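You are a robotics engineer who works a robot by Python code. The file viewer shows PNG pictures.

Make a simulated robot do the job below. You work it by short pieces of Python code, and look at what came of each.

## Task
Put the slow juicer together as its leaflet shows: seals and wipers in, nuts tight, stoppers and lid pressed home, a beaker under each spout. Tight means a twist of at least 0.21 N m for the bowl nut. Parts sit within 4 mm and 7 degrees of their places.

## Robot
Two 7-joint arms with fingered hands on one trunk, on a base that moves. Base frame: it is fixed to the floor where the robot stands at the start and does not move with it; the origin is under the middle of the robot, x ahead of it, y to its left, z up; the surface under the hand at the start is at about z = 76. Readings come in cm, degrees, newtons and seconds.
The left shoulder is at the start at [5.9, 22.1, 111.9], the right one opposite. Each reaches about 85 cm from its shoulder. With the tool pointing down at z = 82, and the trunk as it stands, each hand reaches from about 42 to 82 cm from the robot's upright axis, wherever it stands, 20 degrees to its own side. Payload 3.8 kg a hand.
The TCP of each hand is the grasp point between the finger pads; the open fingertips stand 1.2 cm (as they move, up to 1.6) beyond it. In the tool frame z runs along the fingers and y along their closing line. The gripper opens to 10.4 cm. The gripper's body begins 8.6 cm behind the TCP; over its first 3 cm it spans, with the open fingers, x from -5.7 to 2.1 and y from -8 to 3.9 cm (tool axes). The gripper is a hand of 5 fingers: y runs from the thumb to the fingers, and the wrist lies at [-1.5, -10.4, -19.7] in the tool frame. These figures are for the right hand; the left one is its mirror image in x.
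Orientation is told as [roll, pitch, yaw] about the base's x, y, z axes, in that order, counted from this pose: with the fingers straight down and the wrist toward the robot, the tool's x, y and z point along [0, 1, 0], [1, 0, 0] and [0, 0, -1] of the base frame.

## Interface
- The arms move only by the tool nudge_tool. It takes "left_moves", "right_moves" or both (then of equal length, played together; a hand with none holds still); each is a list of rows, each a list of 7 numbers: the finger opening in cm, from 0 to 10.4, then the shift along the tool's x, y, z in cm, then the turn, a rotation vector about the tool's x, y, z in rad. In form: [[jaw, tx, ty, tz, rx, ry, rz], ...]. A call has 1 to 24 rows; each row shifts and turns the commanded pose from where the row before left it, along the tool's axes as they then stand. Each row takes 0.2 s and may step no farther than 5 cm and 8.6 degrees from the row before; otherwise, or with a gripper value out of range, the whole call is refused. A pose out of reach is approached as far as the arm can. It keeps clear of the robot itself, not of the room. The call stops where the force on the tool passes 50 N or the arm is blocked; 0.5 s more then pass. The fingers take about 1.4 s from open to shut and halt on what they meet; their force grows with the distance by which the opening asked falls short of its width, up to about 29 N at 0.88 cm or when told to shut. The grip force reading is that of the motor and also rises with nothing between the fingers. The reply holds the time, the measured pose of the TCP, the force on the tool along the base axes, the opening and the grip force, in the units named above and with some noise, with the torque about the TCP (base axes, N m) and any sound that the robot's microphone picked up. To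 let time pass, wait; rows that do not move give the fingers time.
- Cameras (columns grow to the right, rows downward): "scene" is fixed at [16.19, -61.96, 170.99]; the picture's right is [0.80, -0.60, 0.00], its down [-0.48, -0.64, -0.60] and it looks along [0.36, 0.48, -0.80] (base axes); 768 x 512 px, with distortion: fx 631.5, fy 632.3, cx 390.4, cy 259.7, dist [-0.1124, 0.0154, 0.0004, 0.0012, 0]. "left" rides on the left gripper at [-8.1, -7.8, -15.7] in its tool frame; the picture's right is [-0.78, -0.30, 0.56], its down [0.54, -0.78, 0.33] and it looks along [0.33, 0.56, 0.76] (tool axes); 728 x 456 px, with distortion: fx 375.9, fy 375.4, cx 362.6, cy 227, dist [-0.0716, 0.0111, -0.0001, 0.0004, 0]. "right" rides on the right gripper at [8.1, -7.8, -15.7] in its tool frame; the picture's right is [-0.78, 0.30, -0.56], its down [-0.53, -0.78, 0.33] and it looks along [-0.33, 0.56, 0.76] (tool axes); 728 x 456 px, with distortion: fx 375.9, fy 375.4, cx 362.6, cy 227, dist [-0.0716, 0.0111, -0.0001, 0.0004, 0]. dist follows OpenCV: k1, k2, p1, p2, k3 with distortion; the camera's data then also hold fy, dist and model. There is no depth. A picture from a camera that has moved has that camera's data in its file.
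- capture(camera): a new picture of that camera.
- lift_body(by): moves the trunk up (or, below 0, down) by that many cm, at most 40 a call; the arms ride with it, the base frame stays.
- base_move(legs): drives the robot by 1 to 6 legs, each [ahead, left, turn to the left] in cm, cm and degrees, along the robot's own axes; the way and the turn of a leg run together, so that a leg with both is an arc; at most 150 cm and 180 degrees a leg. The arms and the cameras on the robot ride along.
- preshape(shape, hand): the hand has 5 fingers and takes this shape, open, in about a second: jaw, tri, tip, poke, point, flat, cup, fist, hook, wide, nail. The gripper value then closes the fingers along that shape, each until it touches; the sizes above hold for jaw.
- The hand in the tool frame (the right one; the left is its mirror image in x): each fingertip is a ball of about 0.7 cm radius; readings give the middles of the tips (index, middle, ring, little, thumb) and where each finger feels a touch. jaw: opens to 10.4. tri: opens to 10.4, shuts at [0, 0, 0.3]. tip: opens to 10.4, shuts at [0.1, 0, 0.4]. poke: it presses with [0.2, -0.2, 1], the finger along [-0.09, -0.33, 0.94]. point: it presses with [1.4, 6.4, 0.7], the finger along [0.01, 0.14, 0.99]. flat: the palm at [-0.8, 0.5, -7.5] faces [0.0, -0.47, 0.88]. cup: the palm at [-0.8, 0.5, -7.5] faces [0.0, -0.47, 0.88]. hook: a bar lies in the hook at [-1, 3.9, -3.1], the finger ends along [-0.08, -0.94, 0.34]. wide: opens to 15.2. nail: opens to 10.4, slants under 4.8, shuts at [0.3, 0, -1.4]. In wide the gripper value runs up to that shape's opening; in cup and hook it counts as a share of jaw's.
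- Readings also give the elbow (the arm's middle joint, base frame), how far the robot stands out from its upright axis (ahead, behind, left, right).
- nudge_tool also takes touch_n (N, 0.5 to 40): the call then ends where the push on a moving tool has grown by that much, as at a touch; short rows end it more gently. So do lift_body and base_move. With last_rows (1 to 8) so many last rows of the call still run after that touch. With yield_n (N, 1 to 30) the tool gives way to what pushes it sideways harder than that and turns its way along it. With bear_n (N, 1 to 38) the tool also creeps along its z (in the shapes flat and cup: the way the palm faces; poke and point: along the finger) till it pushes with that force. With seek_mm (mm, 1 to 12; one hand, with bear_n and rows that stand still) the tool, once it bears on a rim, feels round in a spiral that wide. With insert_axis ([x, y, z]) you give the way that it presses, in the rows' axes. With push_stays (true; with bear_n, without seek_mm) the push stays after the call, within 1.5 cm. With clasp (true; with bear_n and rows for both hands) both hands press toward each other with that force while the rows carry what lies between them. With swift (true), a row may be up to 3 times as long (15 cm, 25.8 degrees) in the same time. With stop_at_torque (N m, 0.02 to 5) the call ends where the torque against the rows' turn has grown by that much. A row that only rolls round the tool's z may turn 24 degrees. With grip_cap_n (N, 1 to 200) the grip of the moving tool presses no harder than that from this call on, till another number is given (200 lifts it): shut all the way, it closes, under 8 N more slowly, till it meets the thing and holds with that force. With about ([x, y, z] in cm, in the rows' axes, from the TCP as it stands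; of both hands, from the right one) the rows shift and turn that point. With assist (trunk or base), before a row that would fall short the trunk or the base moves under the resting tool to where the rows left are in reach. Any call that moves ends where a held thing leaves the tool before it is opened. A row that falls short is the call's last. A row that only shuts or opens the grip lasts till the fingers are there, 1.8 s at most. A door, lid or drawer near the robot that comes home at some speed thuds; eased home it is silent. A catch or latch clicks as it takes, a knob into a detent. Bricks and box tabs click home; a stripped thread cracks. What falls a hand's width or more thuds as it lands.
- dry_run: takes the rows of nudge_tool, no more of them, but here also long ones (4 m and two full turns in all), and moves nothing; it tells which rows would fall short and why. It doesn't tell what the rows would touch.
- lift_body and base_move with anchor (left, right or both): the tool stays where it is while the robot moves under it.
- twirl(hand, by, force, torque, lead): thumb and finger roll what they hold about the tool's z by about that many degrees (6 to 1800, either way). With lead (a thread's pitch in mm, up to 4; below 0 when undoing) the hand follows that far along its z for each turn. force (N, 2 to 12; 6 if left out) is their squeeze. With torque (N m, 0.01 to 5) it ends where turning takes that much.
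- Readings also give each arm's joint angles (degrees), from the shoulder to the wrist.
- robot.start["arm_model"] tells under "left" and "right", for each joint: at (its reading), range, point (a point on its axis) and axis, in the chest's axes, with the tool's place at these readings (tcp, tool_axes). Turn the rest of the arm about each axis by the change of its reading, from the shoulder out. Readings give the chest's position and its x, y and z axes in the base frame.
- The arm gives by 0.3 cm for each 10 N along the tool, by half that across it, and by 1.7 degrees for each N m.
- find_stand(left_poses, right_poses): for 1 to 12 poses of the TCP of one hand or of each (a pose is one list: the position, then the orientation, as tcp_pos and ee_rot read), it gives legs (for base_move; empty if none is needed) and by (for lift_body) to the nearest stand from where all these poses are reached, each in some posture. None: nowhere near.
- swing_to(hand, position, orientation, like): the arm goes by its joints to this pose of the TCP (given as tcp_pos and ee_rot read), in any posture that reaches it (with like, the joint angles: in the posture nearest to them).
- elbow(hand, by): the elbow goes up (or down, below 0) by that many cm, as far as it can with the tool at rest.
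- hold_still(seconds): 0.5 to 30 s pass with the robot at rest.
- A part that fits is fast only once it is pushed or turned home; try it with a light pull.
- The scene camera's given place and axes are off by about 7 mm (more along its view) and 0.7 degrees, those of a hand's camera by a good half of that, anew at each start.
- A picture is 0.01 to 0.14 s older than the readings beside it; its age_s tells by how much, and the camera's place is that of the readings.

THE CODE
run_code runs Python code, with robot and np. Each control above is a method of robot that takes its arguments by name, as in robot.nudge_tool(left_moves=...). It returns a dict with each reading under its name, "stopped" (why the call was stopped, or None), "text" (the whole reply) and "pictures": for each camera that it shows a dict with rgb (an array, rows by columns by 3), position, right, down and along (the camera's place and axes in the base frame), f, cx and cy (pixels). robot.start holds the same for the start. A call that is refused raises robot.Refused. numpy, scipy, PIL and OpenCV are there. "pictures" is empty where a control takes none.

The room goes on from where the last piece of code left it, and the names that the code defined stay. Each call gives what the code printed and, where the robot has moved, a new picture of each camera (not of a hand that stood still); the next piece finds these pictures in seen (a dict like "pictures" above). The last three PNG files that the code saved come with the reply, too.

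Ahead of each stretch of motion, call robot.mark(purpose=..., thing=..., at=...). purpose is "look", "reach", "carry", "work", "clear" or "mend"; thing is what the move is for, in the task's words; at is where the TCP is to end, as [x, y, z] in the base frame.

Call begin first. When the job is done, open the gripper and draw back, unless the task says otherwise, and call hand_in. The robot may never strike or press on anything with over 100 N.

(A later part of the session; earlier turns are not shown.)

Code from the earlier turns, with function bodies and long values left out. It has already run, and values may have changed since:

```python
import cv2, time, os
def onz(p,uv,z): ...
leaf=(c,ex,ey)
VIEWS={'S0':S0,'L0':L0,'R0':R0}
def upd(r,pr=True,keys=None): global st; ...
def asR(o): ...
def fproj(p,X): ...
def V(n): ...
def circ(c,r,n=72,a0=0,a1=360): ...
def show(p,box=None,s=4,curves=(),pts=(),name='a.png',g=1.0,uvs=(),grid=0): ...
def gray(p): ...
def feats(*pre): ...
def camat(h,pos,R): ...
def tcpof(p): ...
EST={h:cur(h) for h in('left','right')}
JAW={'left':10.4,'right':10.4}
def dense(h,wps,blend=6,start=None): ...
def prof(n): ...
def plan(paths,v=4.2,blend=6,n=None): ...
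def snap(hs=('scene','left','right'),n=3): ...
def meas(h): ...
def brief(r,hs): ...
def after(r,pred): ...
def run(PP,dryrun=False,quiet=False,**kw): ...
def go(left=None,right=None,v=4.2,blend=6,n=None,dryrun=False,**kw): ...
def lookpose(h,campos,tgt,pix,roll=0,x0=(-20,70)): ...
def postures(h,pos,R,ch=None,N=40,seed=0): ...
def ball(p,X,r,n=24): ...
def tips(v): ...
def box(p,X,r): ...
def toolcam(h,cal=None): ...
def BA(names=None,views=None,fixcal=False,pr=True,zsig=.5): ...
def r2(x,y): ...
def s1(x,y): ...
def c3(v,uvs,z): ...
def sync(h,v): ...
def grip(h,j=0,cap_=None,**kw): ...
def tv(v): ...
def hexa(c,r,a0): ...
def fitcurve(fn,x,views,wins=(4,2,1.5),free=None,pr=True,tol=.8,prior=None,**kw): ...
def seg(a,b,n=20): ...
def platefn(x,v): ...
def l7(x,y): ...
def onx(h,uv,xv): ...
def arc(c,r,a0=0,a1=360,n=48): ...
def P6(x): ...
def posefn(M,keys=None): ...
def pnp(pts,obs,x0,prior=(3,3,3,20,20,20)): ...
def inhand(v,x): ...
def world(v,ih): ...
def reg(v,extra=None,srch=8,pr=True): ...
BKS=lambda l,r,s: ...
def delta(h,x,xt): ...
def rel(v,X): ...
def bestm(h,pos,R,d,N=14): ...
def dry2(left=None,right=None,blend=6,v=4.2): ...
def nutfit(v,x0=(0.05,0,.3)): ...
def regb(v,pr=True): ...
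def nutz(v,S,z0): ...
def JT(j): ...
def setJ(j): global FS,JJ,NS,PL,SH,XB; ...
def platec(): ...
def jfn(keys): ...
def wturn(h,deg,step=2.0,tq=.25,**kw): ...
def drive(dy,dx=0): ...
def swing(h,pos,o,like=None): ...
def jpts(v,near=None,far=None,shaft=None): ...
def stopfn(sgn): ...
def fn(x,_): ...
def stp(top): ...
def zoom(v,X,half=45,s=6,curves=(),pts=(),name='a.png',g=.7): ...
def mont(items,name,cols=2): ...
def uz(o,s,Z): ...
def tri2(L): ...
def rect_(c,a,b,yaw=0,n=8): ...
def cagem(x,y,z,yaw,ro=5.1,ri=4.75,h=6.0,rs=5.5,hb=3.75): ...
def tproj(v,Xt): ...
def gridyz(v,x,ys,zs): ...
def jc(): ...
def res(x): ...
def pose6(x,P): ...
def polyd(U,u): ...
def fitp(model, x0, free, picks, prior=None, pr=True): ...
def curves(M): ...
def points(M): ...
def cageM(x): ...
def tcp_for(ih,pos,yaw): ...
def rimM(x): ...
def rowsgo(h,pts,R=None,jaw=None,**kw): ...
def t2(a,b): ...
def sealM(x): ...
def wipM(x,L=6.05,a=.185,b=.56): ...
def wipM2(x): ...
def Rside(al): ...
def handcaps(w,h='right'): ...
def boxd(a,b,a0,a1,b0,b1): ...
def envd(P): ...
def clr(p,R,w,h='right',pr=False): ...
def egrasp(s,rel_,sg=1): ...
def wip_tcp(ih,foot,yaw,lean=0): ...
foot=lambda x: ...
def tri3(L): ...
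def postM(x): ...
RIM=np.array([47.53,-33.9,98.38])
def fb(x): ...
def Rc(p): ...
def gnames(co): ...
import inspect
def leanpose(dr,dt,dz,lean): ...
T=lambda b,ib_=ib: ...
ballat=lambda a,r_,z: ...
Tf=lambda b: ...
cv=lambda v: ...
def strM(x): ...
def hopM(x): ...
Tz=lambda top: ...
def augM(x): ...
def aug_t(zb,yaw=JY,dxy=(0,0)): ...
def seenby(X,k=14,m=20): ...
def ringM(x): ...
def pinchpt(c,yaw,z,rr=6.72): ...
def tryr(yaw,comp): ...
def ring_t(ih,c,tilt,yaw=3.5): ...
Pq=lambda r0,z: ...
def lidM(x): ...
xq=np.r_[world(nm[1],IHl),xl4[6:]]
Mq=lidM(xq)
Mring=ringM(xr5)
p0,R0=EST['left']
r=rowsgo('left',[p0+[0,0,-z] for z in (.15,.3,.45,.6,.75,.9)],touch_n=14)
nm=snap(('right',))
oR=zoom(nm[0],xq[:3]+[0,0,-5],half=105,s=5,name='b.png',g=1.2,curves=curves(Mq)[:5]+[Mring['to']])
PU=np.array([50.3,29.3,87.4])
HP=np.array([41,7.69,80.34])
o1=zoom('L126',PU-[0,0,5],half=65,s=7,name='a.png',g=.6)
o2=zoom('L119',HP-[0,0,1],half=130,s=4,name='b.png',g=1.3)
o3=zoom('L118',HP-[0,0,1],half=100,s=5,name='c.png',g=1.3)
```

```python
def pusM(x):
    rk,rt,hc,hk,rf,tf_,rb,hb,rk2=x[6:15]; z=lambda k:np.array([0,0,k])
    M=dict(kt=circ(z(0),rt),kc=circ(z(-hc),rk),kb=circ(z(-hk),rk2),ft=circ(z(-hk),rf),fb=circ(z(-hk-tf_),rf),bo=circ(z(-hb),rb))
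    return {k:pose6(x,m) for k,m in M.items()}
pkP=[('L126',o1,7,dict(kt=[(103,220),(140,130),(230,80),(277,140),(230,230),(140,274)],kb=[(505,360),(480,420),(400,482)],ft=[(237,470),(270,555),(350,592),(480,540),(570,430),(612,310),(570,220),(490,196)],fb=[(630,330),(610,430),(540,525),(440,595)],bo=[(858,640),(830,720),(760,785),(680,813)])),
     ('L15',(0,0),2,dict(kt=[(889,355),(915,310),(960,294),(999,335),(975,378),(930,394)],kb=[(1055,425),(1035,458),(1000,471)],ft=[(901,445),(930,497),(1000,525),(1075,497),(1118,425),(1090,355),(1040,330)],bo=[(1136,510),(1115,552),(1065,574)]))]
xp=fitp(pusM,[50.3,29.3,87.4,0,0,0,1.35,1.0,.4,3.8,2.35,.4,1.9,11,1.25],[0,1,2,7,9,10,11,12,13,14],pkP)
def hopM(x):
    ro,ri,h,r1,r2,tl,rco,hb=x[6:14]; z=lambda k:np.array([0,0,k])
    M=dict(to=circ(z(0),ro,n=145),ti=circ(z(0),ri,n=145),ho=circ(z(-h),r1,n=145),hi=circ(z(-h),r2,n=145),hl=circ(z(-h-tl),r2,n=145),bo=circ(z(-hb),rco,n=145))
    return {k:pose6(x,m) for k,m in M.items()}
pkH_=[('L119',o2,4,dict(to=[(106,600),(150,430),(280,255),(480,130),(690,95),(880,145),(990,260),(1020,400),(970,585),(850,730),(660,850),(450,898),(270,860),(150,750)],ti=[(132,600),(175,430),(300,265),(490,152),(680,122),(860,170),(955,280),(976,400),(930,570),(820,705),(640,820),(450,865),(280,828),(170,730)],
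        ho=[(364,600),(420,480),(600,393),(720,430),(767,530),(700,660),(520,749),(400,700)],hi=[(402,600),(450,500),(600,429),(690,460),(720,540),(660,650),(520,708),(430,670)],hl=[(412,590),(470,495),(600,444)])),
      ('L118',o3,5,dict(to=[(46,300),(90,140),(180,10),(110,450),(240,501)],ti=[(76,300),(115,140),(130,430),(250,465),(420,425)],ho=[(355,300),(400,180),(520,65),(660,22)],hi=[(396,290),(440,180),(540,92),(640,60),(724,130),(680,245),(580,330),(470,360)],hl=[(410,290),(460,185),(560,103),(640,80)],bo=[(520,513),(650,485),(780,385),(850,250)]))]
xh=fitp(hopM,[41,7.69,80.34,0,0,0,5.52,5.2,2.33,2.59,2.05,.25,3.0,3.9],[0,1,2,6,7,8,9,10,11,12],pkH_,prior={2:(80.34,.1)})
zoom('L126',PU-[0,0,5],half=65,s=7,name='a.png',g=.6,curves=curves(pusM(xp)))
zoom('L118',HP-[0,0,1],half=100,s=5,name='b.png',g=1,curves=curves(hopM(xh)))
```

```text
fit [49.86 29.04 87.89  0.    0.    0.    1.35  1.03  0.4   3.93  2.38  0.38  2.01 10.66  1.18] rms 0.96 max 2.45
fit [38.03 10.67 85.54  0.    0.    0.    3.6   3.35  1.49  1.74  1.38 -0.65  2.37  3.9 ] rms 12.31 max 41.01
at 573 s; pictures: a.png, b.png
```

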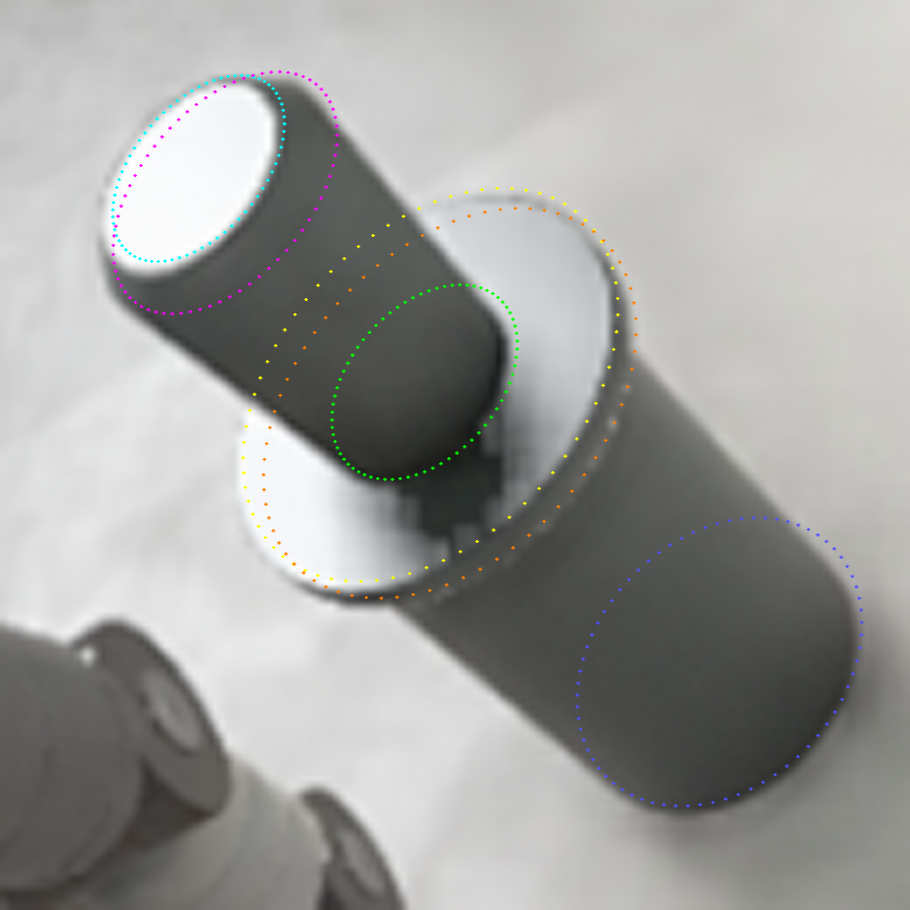

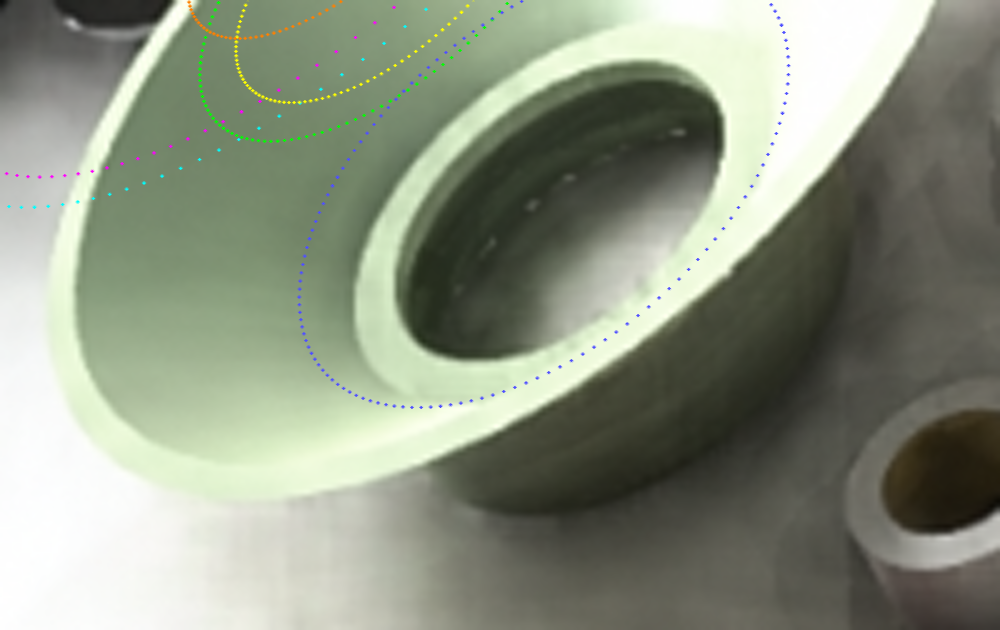

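```python
pkH_[1]=('L118',(305,0),5,pkH_[1][3])
xh=fitp(hopM,[41,7.69,80.34,0,0,0,5.52,5.2,2.33,2.59,2.05,.25,3.0,3.9],[0,1,2,6,7,8,9,10,11,12],pkH_,prior={2:(80.34,.1)})
o4=zoom('R68',PU-[0,0,5],half=42,s=11,name='c.png',g=.7); print(o4)
xp=fitp(pusM,[50.3,29.3,87.4,0,0,0,1.35,1.0,.4,3.8,2.35,.4,1.9,11,1.25],[0,1,2,7,9,10,11,12,13,14],pkP[:1],prior={2:(87.4,.05),13:(10.9,.05)})
xp2=fitp(pusM,[50.3,29.3,87.4,0,0,0,1.35,1.0,.4,3.8,2.35,.4,1.9,11,1.25],[0,1,2,7,9,10,11,12,13,14],pkP[1:],prior={2:(87.4,.05),13:(10.9,.05)})
zoom('R68',PU-[0,0,5],half=42,s=11,name='c.png',g=.7,curves=curves(pusM(xp)))
zoom('S126',PU-[0,0,5],half=32,s=14,name='a.png',g=.7,curves=curves(pusM(xp)))
zoom('L118',HP-[0,0,1],half=100,s=5,name='b.png',g=1,curves=curves(hopM(xh)))
```

```text
fit [41.09  7.57 80.39  0.    0.    0.    5.53  5.13  2.31  2.67  2.09  0.31  3.02  3.9 ] rms 0.6 max 1.96
(97, 315)
fit [50.58 28.95 87.4   0.    0.    0.    1.35  1.1   0.4   4.07  2.45  0.44  2.16 10.91  1.17] rms 0.28 max 0.93
fit [50.17 28.97 87.4   0.    0.    0.    1.35  1.06  0.4   4.15  2.47  0.19  2.1  10.91  1.2 ] rms 0.56 max 1.56
at 573 s; pictures: c.png, a.png, b.png
```

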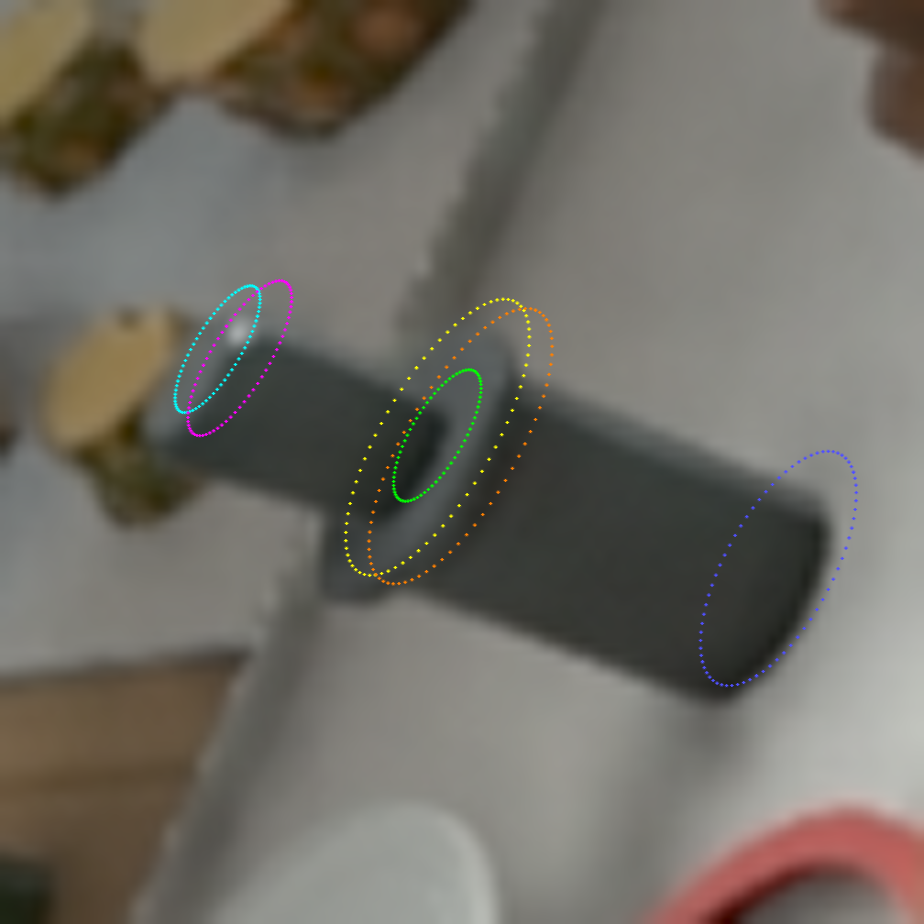

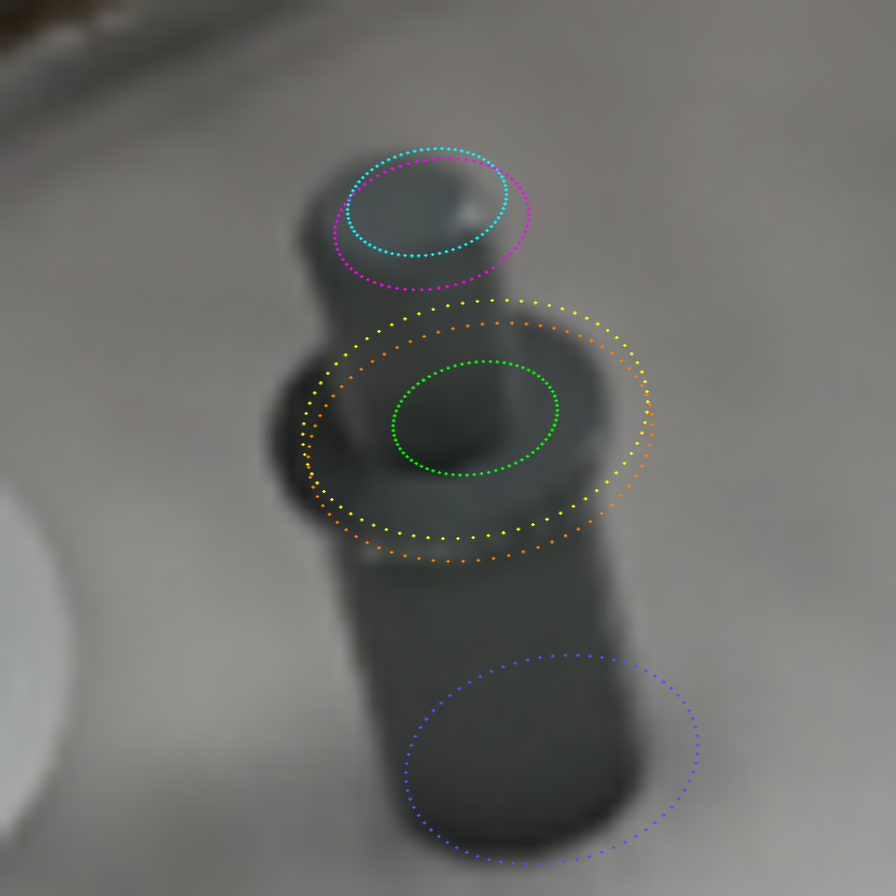

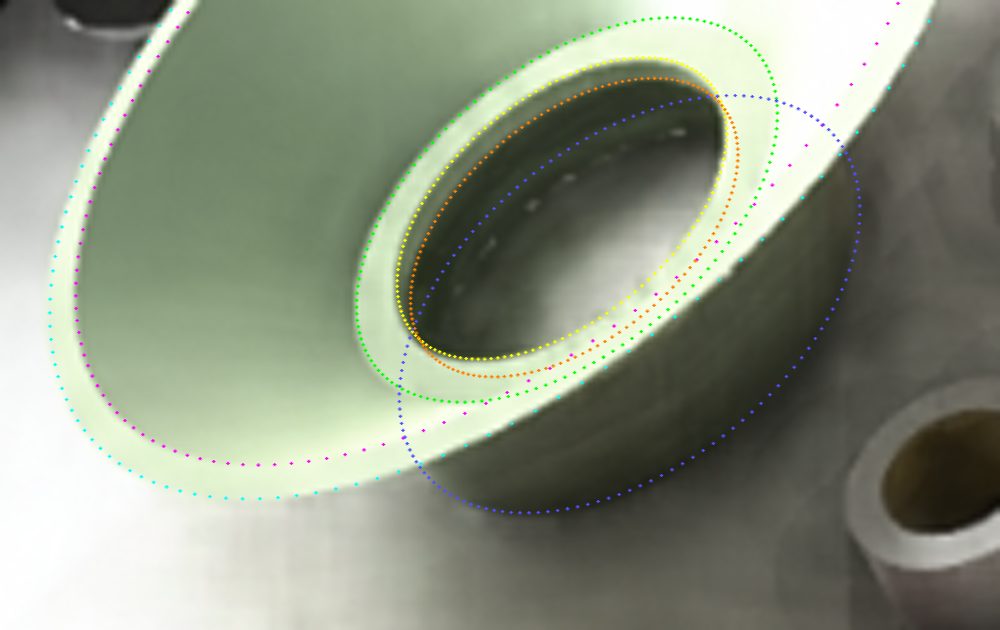

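```python
from PIL import Image
c_,ex_,ey_=leaf
def rectv(v,u0,u1,v0,v1,s):
    U,W_=np.meshgrid(np.arange(u0,u1,1/s),np.arange(v0,v1,1/s)); Q=c_+U[...,None]*ex_+W_[...,None]*ey_
    q=V(v); uv=fproj(q,Q.reshape(-1,3)).reshape(U.shape+(2,)).astype(np.float32)
    return cv2.remap(q.get('avg',q['rgb']).astype(np.float32),uv[...,0],uv[...,1],cv2.INTER_LANCZOS4)
def enh(im):
    lo,hi=np.percentile(im,[.5,99.5]); return (np.clip((im-lo)/(hi-lo),0,1)**.8*255).astype(np.uint8)
im=rectv('R24',-5,28,6,22,40); Image.fromarray(enh(im)).save('a.png')
print(seenby(c_+ex_*8+ey_*15,12,30))
```

```text
[(31.8, 'R24', 231, 203, 62), (33.7, 'R28', 355, 402, 56), (34.5, 'R29', 371, 366, 54), (35.1, 'R23', 374, 331, 53), (35.3, 'R22', 373, 331, 53), (35.5, 'R27', 342, 408, 58), (36.8, 'R21', 362, 334, 55), (40.8, 'L5', 290, 240, 40), (41.0, 'L52', 431, 122, 46), (41.3, 'R46', 250, 96, 47), (41.7, 'L62', 382, 164, 46), (42.1, 'L51', 432, 134, 48)]
at 573 s; pictures: a.png
```

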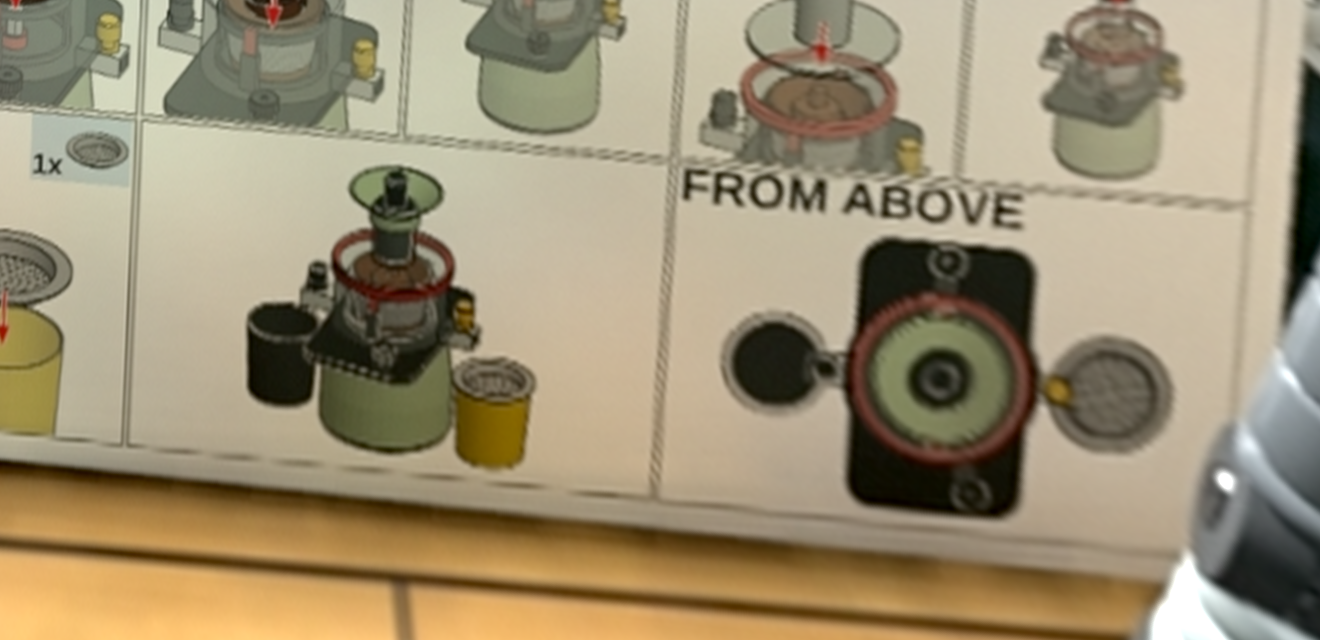

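```python
def merge(box,s,views,ref):
    R0_=rectv(ref,*box,s); g0=cv2.cvtColor(R0_,cv2.COLOR_RGB2GRAY); acc=[R0_/R0_.mean()]; used=[ref]
    for v in views:
        if v==ref: continue
        try:
            m=2.0; big=rectv(v,box[0]-m,box[1]+m,box[2]-m,box[3]+m,s); g=cv2.cvtColor(big,cv2.COLOR_RGB2GRAY)
            res_=cv2.matchTemplate(g,g0,cv2.TM_CCOEFF_NORMED); _,mx,_,loc=cv2.minMaxLoc(res_)
            if mx<.8: continue
            Wm=np.array([[1,0,loc[0]],[0,1,loc[1]]],np.float32)
            cc,Wm=cv2.findTransformECC(g0,g,Wm,cv2.MOTION_AFFINE,(3,100,1e-6),None,5)
            if cc<.96: continue
            a=cv2.warpAffine(big,Wm,(g0.shape[1],g0.shape[0]),flags=cv2.INTER_LANCZOS4|cv2.WARP_INVERSE_MAP); acc.append(a/a.mean()); used.append(v)
        except Exception as e: pass
    print(used); return np.mean(acc,0)
vsA=[c[1] for c in seenby(c_+ex_*4.8+ey_*13,40,30)]
A_=merge((2,7.8,9.5,15),150,vsA,'R24')
def sharp(im,sg,k): return im+k*(im-cv2.GaussianBlur(im,(0,0),sg))
Image.fromarray(enh(sharp(A_,10,1.0))).save('a.png')
vsB=[c[1] for c in seenby(c_+ex_*18.5+ey_*15.5,40,30)]
B_=merge((15.5,21.5,12.5,18.5),150,vsB,'R24')
Image.fromarray(enh(sharp(B_,10,1.0))).save('b.png')
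```

```text
['R24', 'L96', 'L92', 'L93', 'L91', 'L89', 'L90']
['R24', 'L62', 'L98', 'L97', 'L99', 'L96', 'L92', 'L93', 'L87', 'L85', 'L91', 'L88', 'L86', 'L89', 'L90', 'L94', 'L101', 'L125', 'L121', 'L123', 'L122', 'L61', 'L63', 'L84', 'L60', 'L59']
at 573 s; pictures: a.png, b.png
```

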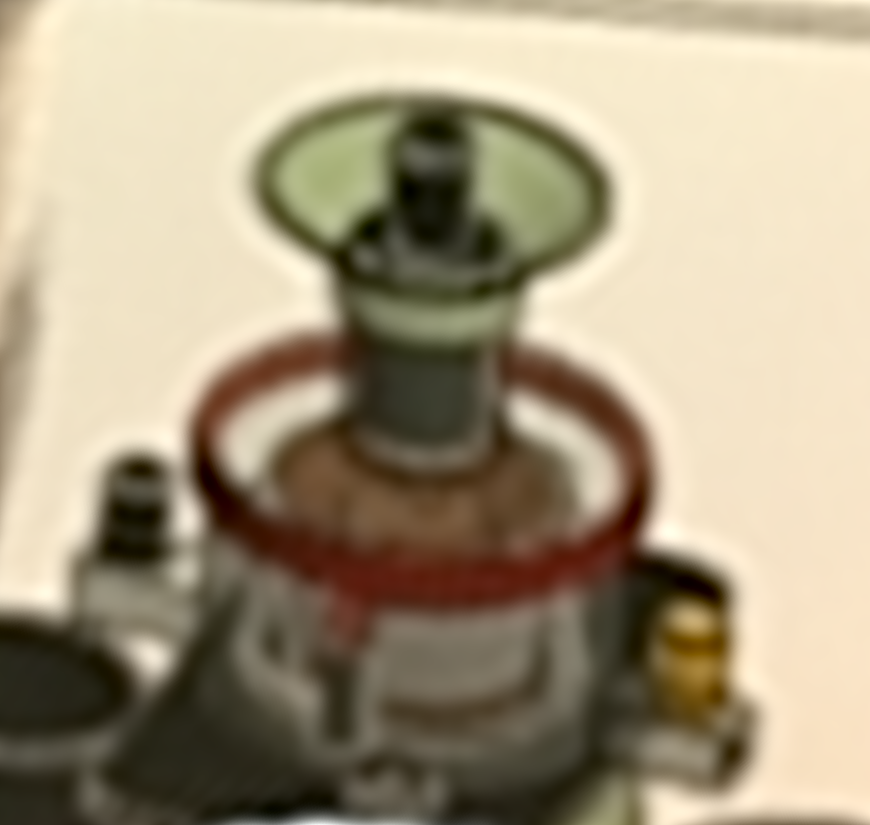

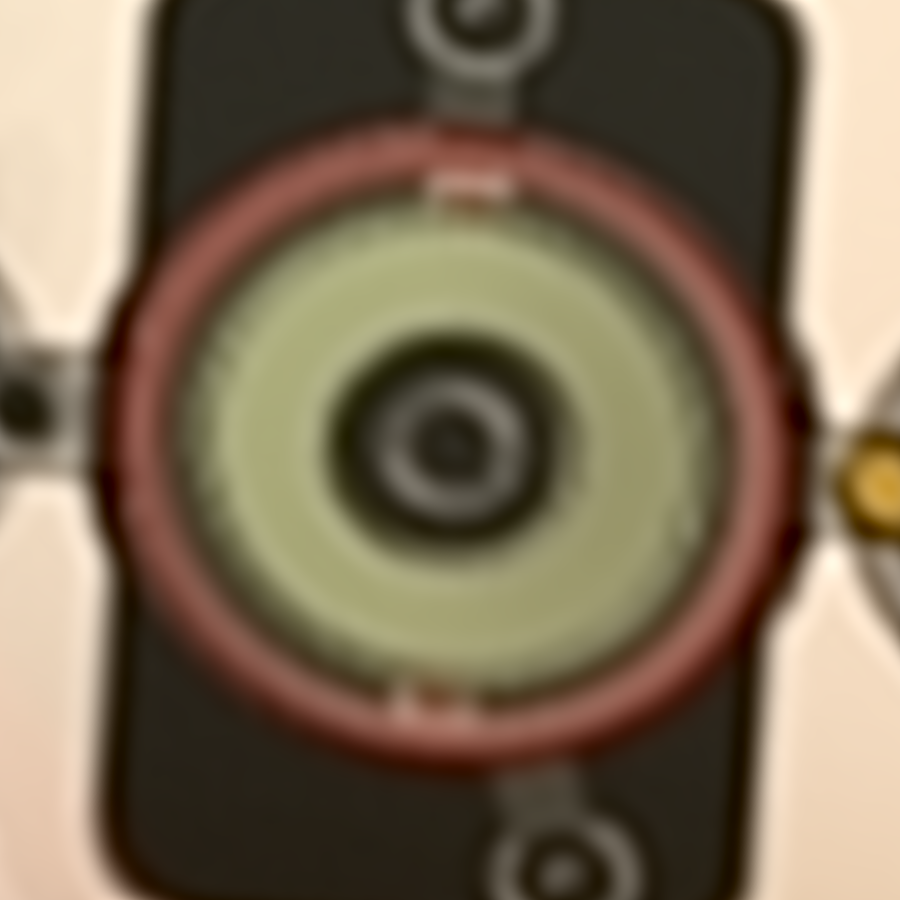

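```python
for uv in [(592,228),(625,128)]:
    print('stand',onz(V('L119'),uv,78.0))
print(tri2([('L119',(592,226)),('L117',(525,148))]),tri2([('L119',(625,125)),('L117',(553,72))]))
HP=xh[:3].copy(); p0,R0=EST['left']
for yw,yp in ((-35,-40),(-50,-50),(-65,-55)):
    print(yw); dry2(left=[(p0+[0,0,4.5],R0,7),(np.array([44,-10,104]),yw,10.4),(HP+[0,0,8],yw,10.4),(HP+[0,0,-1],yw,10.4),(HP+[0,0,12],yw,10.4),(np.r_[RIM[:2]+[-1,8],112],yp,10.4),(np.r_[RIM[:2],111],yp,10.4),(np.r_[RIM[:2],107.5],yp,10.4)],blend=2)
```

```text
stand [35.13 10.96 78.  ]
stand [35.1   6.06 78.  ]
(array([35.35, 10.51, 76.86]), np.float64(0.2805748512187165)) (array([35.31,  5.24, 76.93]), np.float64(0.2148094462045549))
-35
32 ['every row is in reach']
-50
32 ['every row is in reach']
-65
32 ['every row is in reach']
at 573 s; pictures: scene
```

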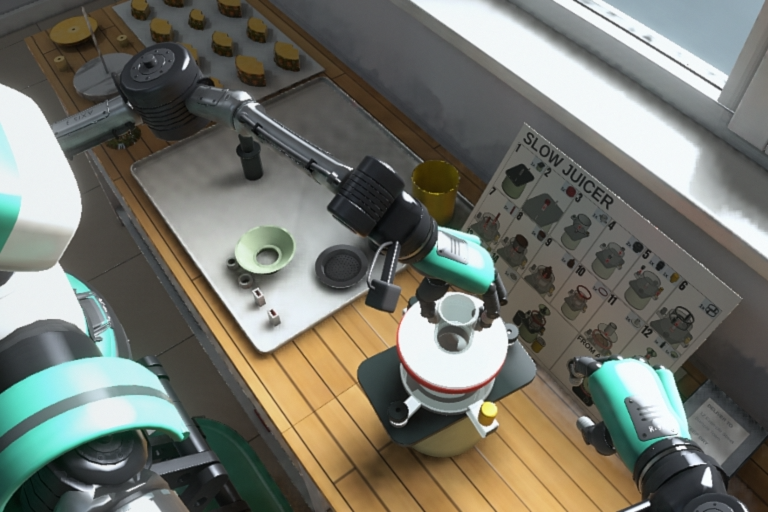

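```python
p0,R0=EST['left']
robot.mark(purpose='clear',thing='lid',at=(p0+[0,0,4.5]).round(1).tolist())
r=grip('left',6.8)
r=rowsgo('left',[(p0+[0,0,z],R0,7) for z in (.7,2.2,3.8)])
robot.mark(purpose='reach',thing='hopper',at=(HP+[0,0,-1]).round(1).tolist())
wp=[(p0+[-.5,4,5.8],-42,8),(np.array([43,-6,103]),-50,10.4),(HP+[0,0,10],-55,10.4),(HP+[0,0,2.5],-55,10.4)]
r=go(left=wp,blend=5)
r=robot.preshape(shape='wide',hand='left'); upd(r,False); JAW['left']=15.2
p0,R0=EST['left']
r=rowsgo('left',[(p0+[0,0,-.3],-55,12.6),(p0+[0,0,-.7],-55,12.6),(p0+[0,0,-1],-55,12.6)]); print(r['left_fingertips'])
nm=snap(('scene','left'))
o=zoom(nm[1],HP+[0,0,-1],half=160,s=3.2,name='a.png',g=1.1,curves=curves(hopM(xh))); print(o)
```

```text
left tcp [47.63, -33.85, 104.11] [-0.1, -0.3, -38.3] F [0.7, 0.2, 0.1] T [0.0, -0.01, -0.01] open 6.72 grip 0.1 q [111.3, -9.8, -86.8, 71.3, 75.0, -68.2, 47.7] est [ 47.59 -33.81 104.06] [ -0.12  -0.32 -38.2 ]
  > left_mean force: [0.01, 0.2, 0.15]
  > right_mean force: [-0.05, 0.08, 0.02]
  > left joints allow a turn about the tool's z of: [70.0, -40.0]
  > stops so far: 1
[[-0.91, 4.21, 0.33], [0.76, 4.1, 0.43], [2.52, -0.7, -5.67], [3.6, -0.75, -6.22], [0.06, -4.25, 0.35]]
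left tcp [47.45, -33.74, 107.74] [-0.1, 0.2, -38.8] F [0.1, 0.1, -0.4] T [0.01, 0.0, 0.01] open 6.88 grip 0.0 q [116.3, -10.4, -85.9, 68.2, 81.1, -69.6, 44.4] est [ 47.55 -33.76 107.82] [ -0.12  -0.13 -38.38]
  > left joints allow a turn about the tool's z of: [60.0, -30.0]
  > stops so far: 1
left tcp [41.21, 7.57, 82.79] [-0.2, 0.2, -55.1] F [1.0, 0.5, -0.8] T [0.01, 0.02, 0.01] open 9.8 grip 0.1 q [88.0, 74.2, -99.8, 126.5, 76.3, -38.9, -1.2] est [41.12  7.55 82.84] [ -0.07   0.05 -55.03]
  > left joints allow a turn about the tool's z of: [180.0, -150.0]
  > stops so far: 1
left tcp [41.16, 7.62, 81.97] [-0.2, 0.3, -55.1] F [-0.4, -0.8, 0.4] T [0.0, 0.01, -0.01] open 12.72 grip 0.1 q [86.9, 73.8, -100.2, 125.9, 75.2, -37.9, -1.1] est [41.14  7.57 81.85] [ -0.06   0.08 -55.03]
  > left joints allow a turn about the tool's z of: [180.0, -150.0]
  > stops so far: 1
[[-0.58, 6.84, -0.35], [1.12, 6.98, -0.23], [2.72, 7.11, -0.63], [4.32, 6.69, -2.66], [0.03, -7.2, -0.52]]
views ['S131', 'L131']
(232, 143)
at 582 s; pictures: scene, left, a.png
```

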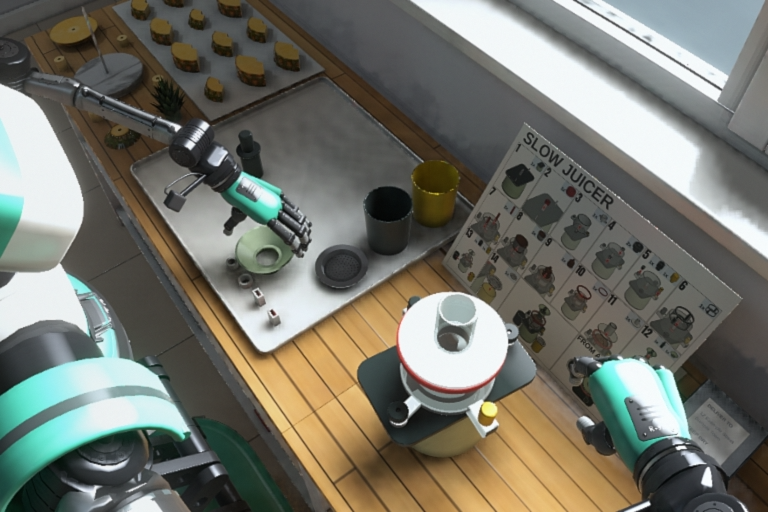

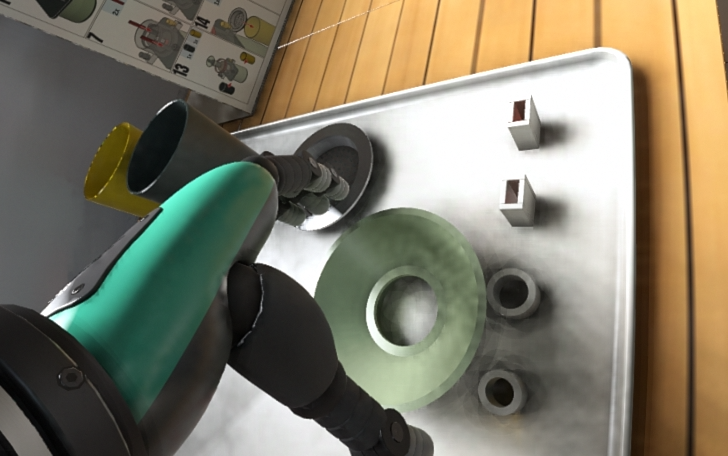

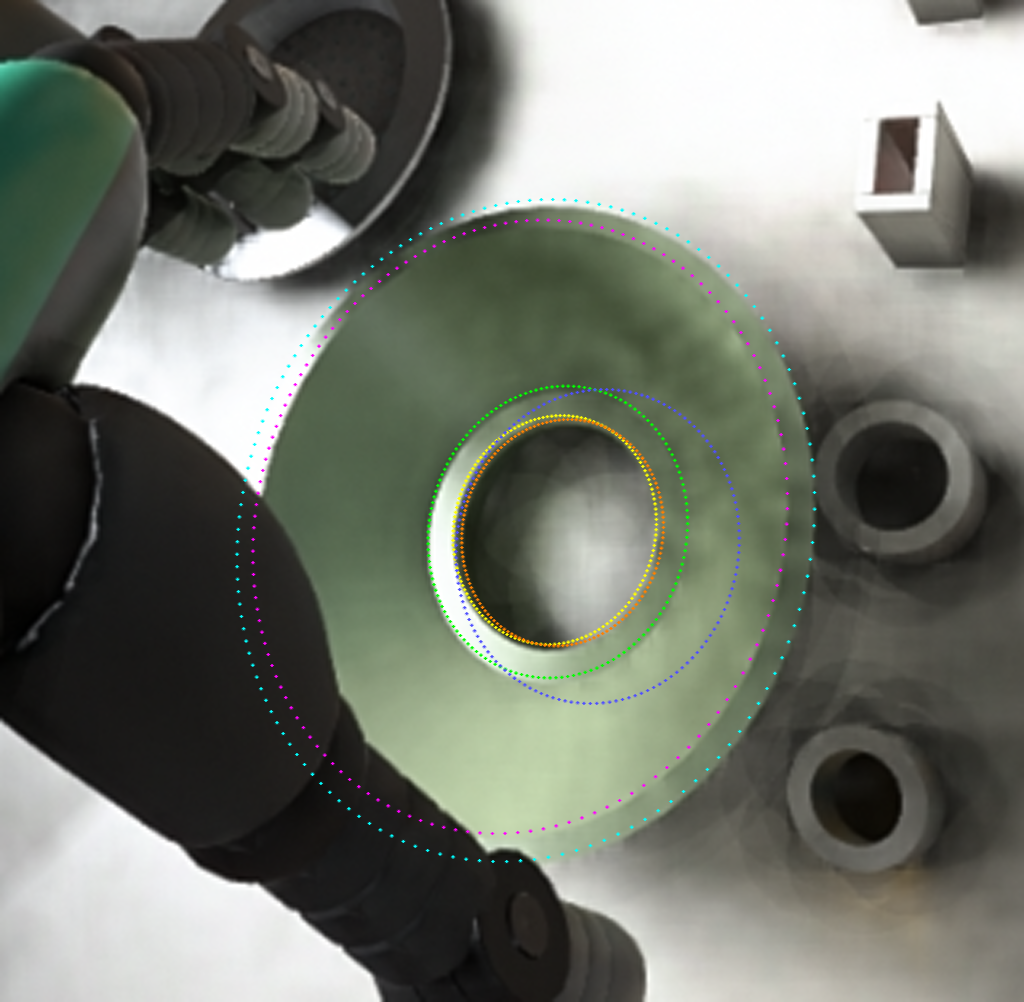

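```python
HP2=rel('L131',HP+[-.04,.03,0]); Rg=asR(-55); Tg=HP2-Rg@np.array([.35,0,0])+[0,0,-.75]; print(Tg)
r=rowsgo('left',[(Tg+[0,0,z],-55,j) for z,j in ((1.5,12.6),(.8,12.6),(.25,12.3),(0,12.3))],touch_n=3)
if not r['stopped']:
    r=grip('left',0,8)
    p0,R0=EST['left']
    robot.mark(purpose='carry',thing='hopper',at=[47.5,-33.9,108])
    r=rowsgo('left',[p0+[0,0,z] for z in (.2,.7,1.4,2.0)]); print(r['left_fingertips'])
    nm=snap(('scene','left'))
    p_,R_=tcpof(VIEWS[nm[1]]); xq=np.r_[p_+R_@np.array([.35,0,-.75]),0,0,0,xh[6:]]
    o=zoom(nm[1],xq[:3]+[0,0,-1],half=160,s=3.2,name='a.png',g=1.0,curves=curves(hopM(xq))); print(o)
    oS=zoom(nm[0],xq[:3]+[0,0,-1],half=50,s=9,name='b.png',g=1.0,curves=curves(hopM(xq))); print(oS)
```

```text
[40.74  7.39 79.68]
left tcp [40.67, 7.37, 79.83] [-0.2, 0.3, -55.1] F [0.9, 0.7, -0.3] T [0.03, 0.02, 0.01] open 12.32 grip 0.1 q [84.3, 72.9, -101.3, 125.0, 71.7, -35.4, 0.1] est [40.74  7.41 79.7 ] [ -0.06   0.07 -55.02]
  > left joints allow a turn about the tool's z of: [190.0, -150.0]
  > stops so far: 1
left tcp [40.72, 7.58, 79.76] [-0.2, 0.3, -55.1] F [-1.0, 0.7, 2.3] T [0.03, 0.08, 0.0] open 10.34 grip 7.8 q [84.3, 73.1, -101.3, 125.1, 71.6, -35.5, 0.1] est [40.72  7.45 79.71] [ -0.11   0.12 -55.05]
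  > left_mean force: [-0.11, -0.02, 0.84]
  > left_touch: [[-0.57, 5.28, -0.66], -, [2.65, 5.05, -0.69], -, [0.0, -5.47, -0.62]]
  > right_mean force: [-0.02, 0.05, -0.12]
  > left joints allow a turn about the tool's z of: [190.0, -150.0]
  > stops so far: 1
[[-0.64, 6.22, 0.1], [1.12, 5.58, 0.4], [2.7, 5.39, 0.09], [4.3, 5.44, -1.73], [-0.11, -6.48, 0.0]]
left tcp [40.71, 7.53, 81.74] [-0.1, 0.3, -55.1] F [-0.2, 0.1, -0.4] T [-0.01, -0.02, 0.0] open 8.06 grip 0.1 q [85.8, 74.3, -99.6, 126.7, 74.0, -37.8, -0.5] est [40.74  7.54 81.69] [ -0.11   0.2  -55.1 ]
  > left joints allow a turn about the tool's z of: [190.0, -150.0]
  > stops so far: 1
  > stopped in row 4 (left hand): the held thing left the tool; the commanded pose is now the measured one
[[-0.61, 4.91, 0.34], [1.09, 4.5, 0.38], [2.75, 4.75, 0.03], [4.29, 5.42, -1.86], [0.07, -4.88, 0.35]]
views ['S132', 'L132']
(205, 139)
(214, 193)
at 586 s; pictures: scene, left, a.png, b.png
```

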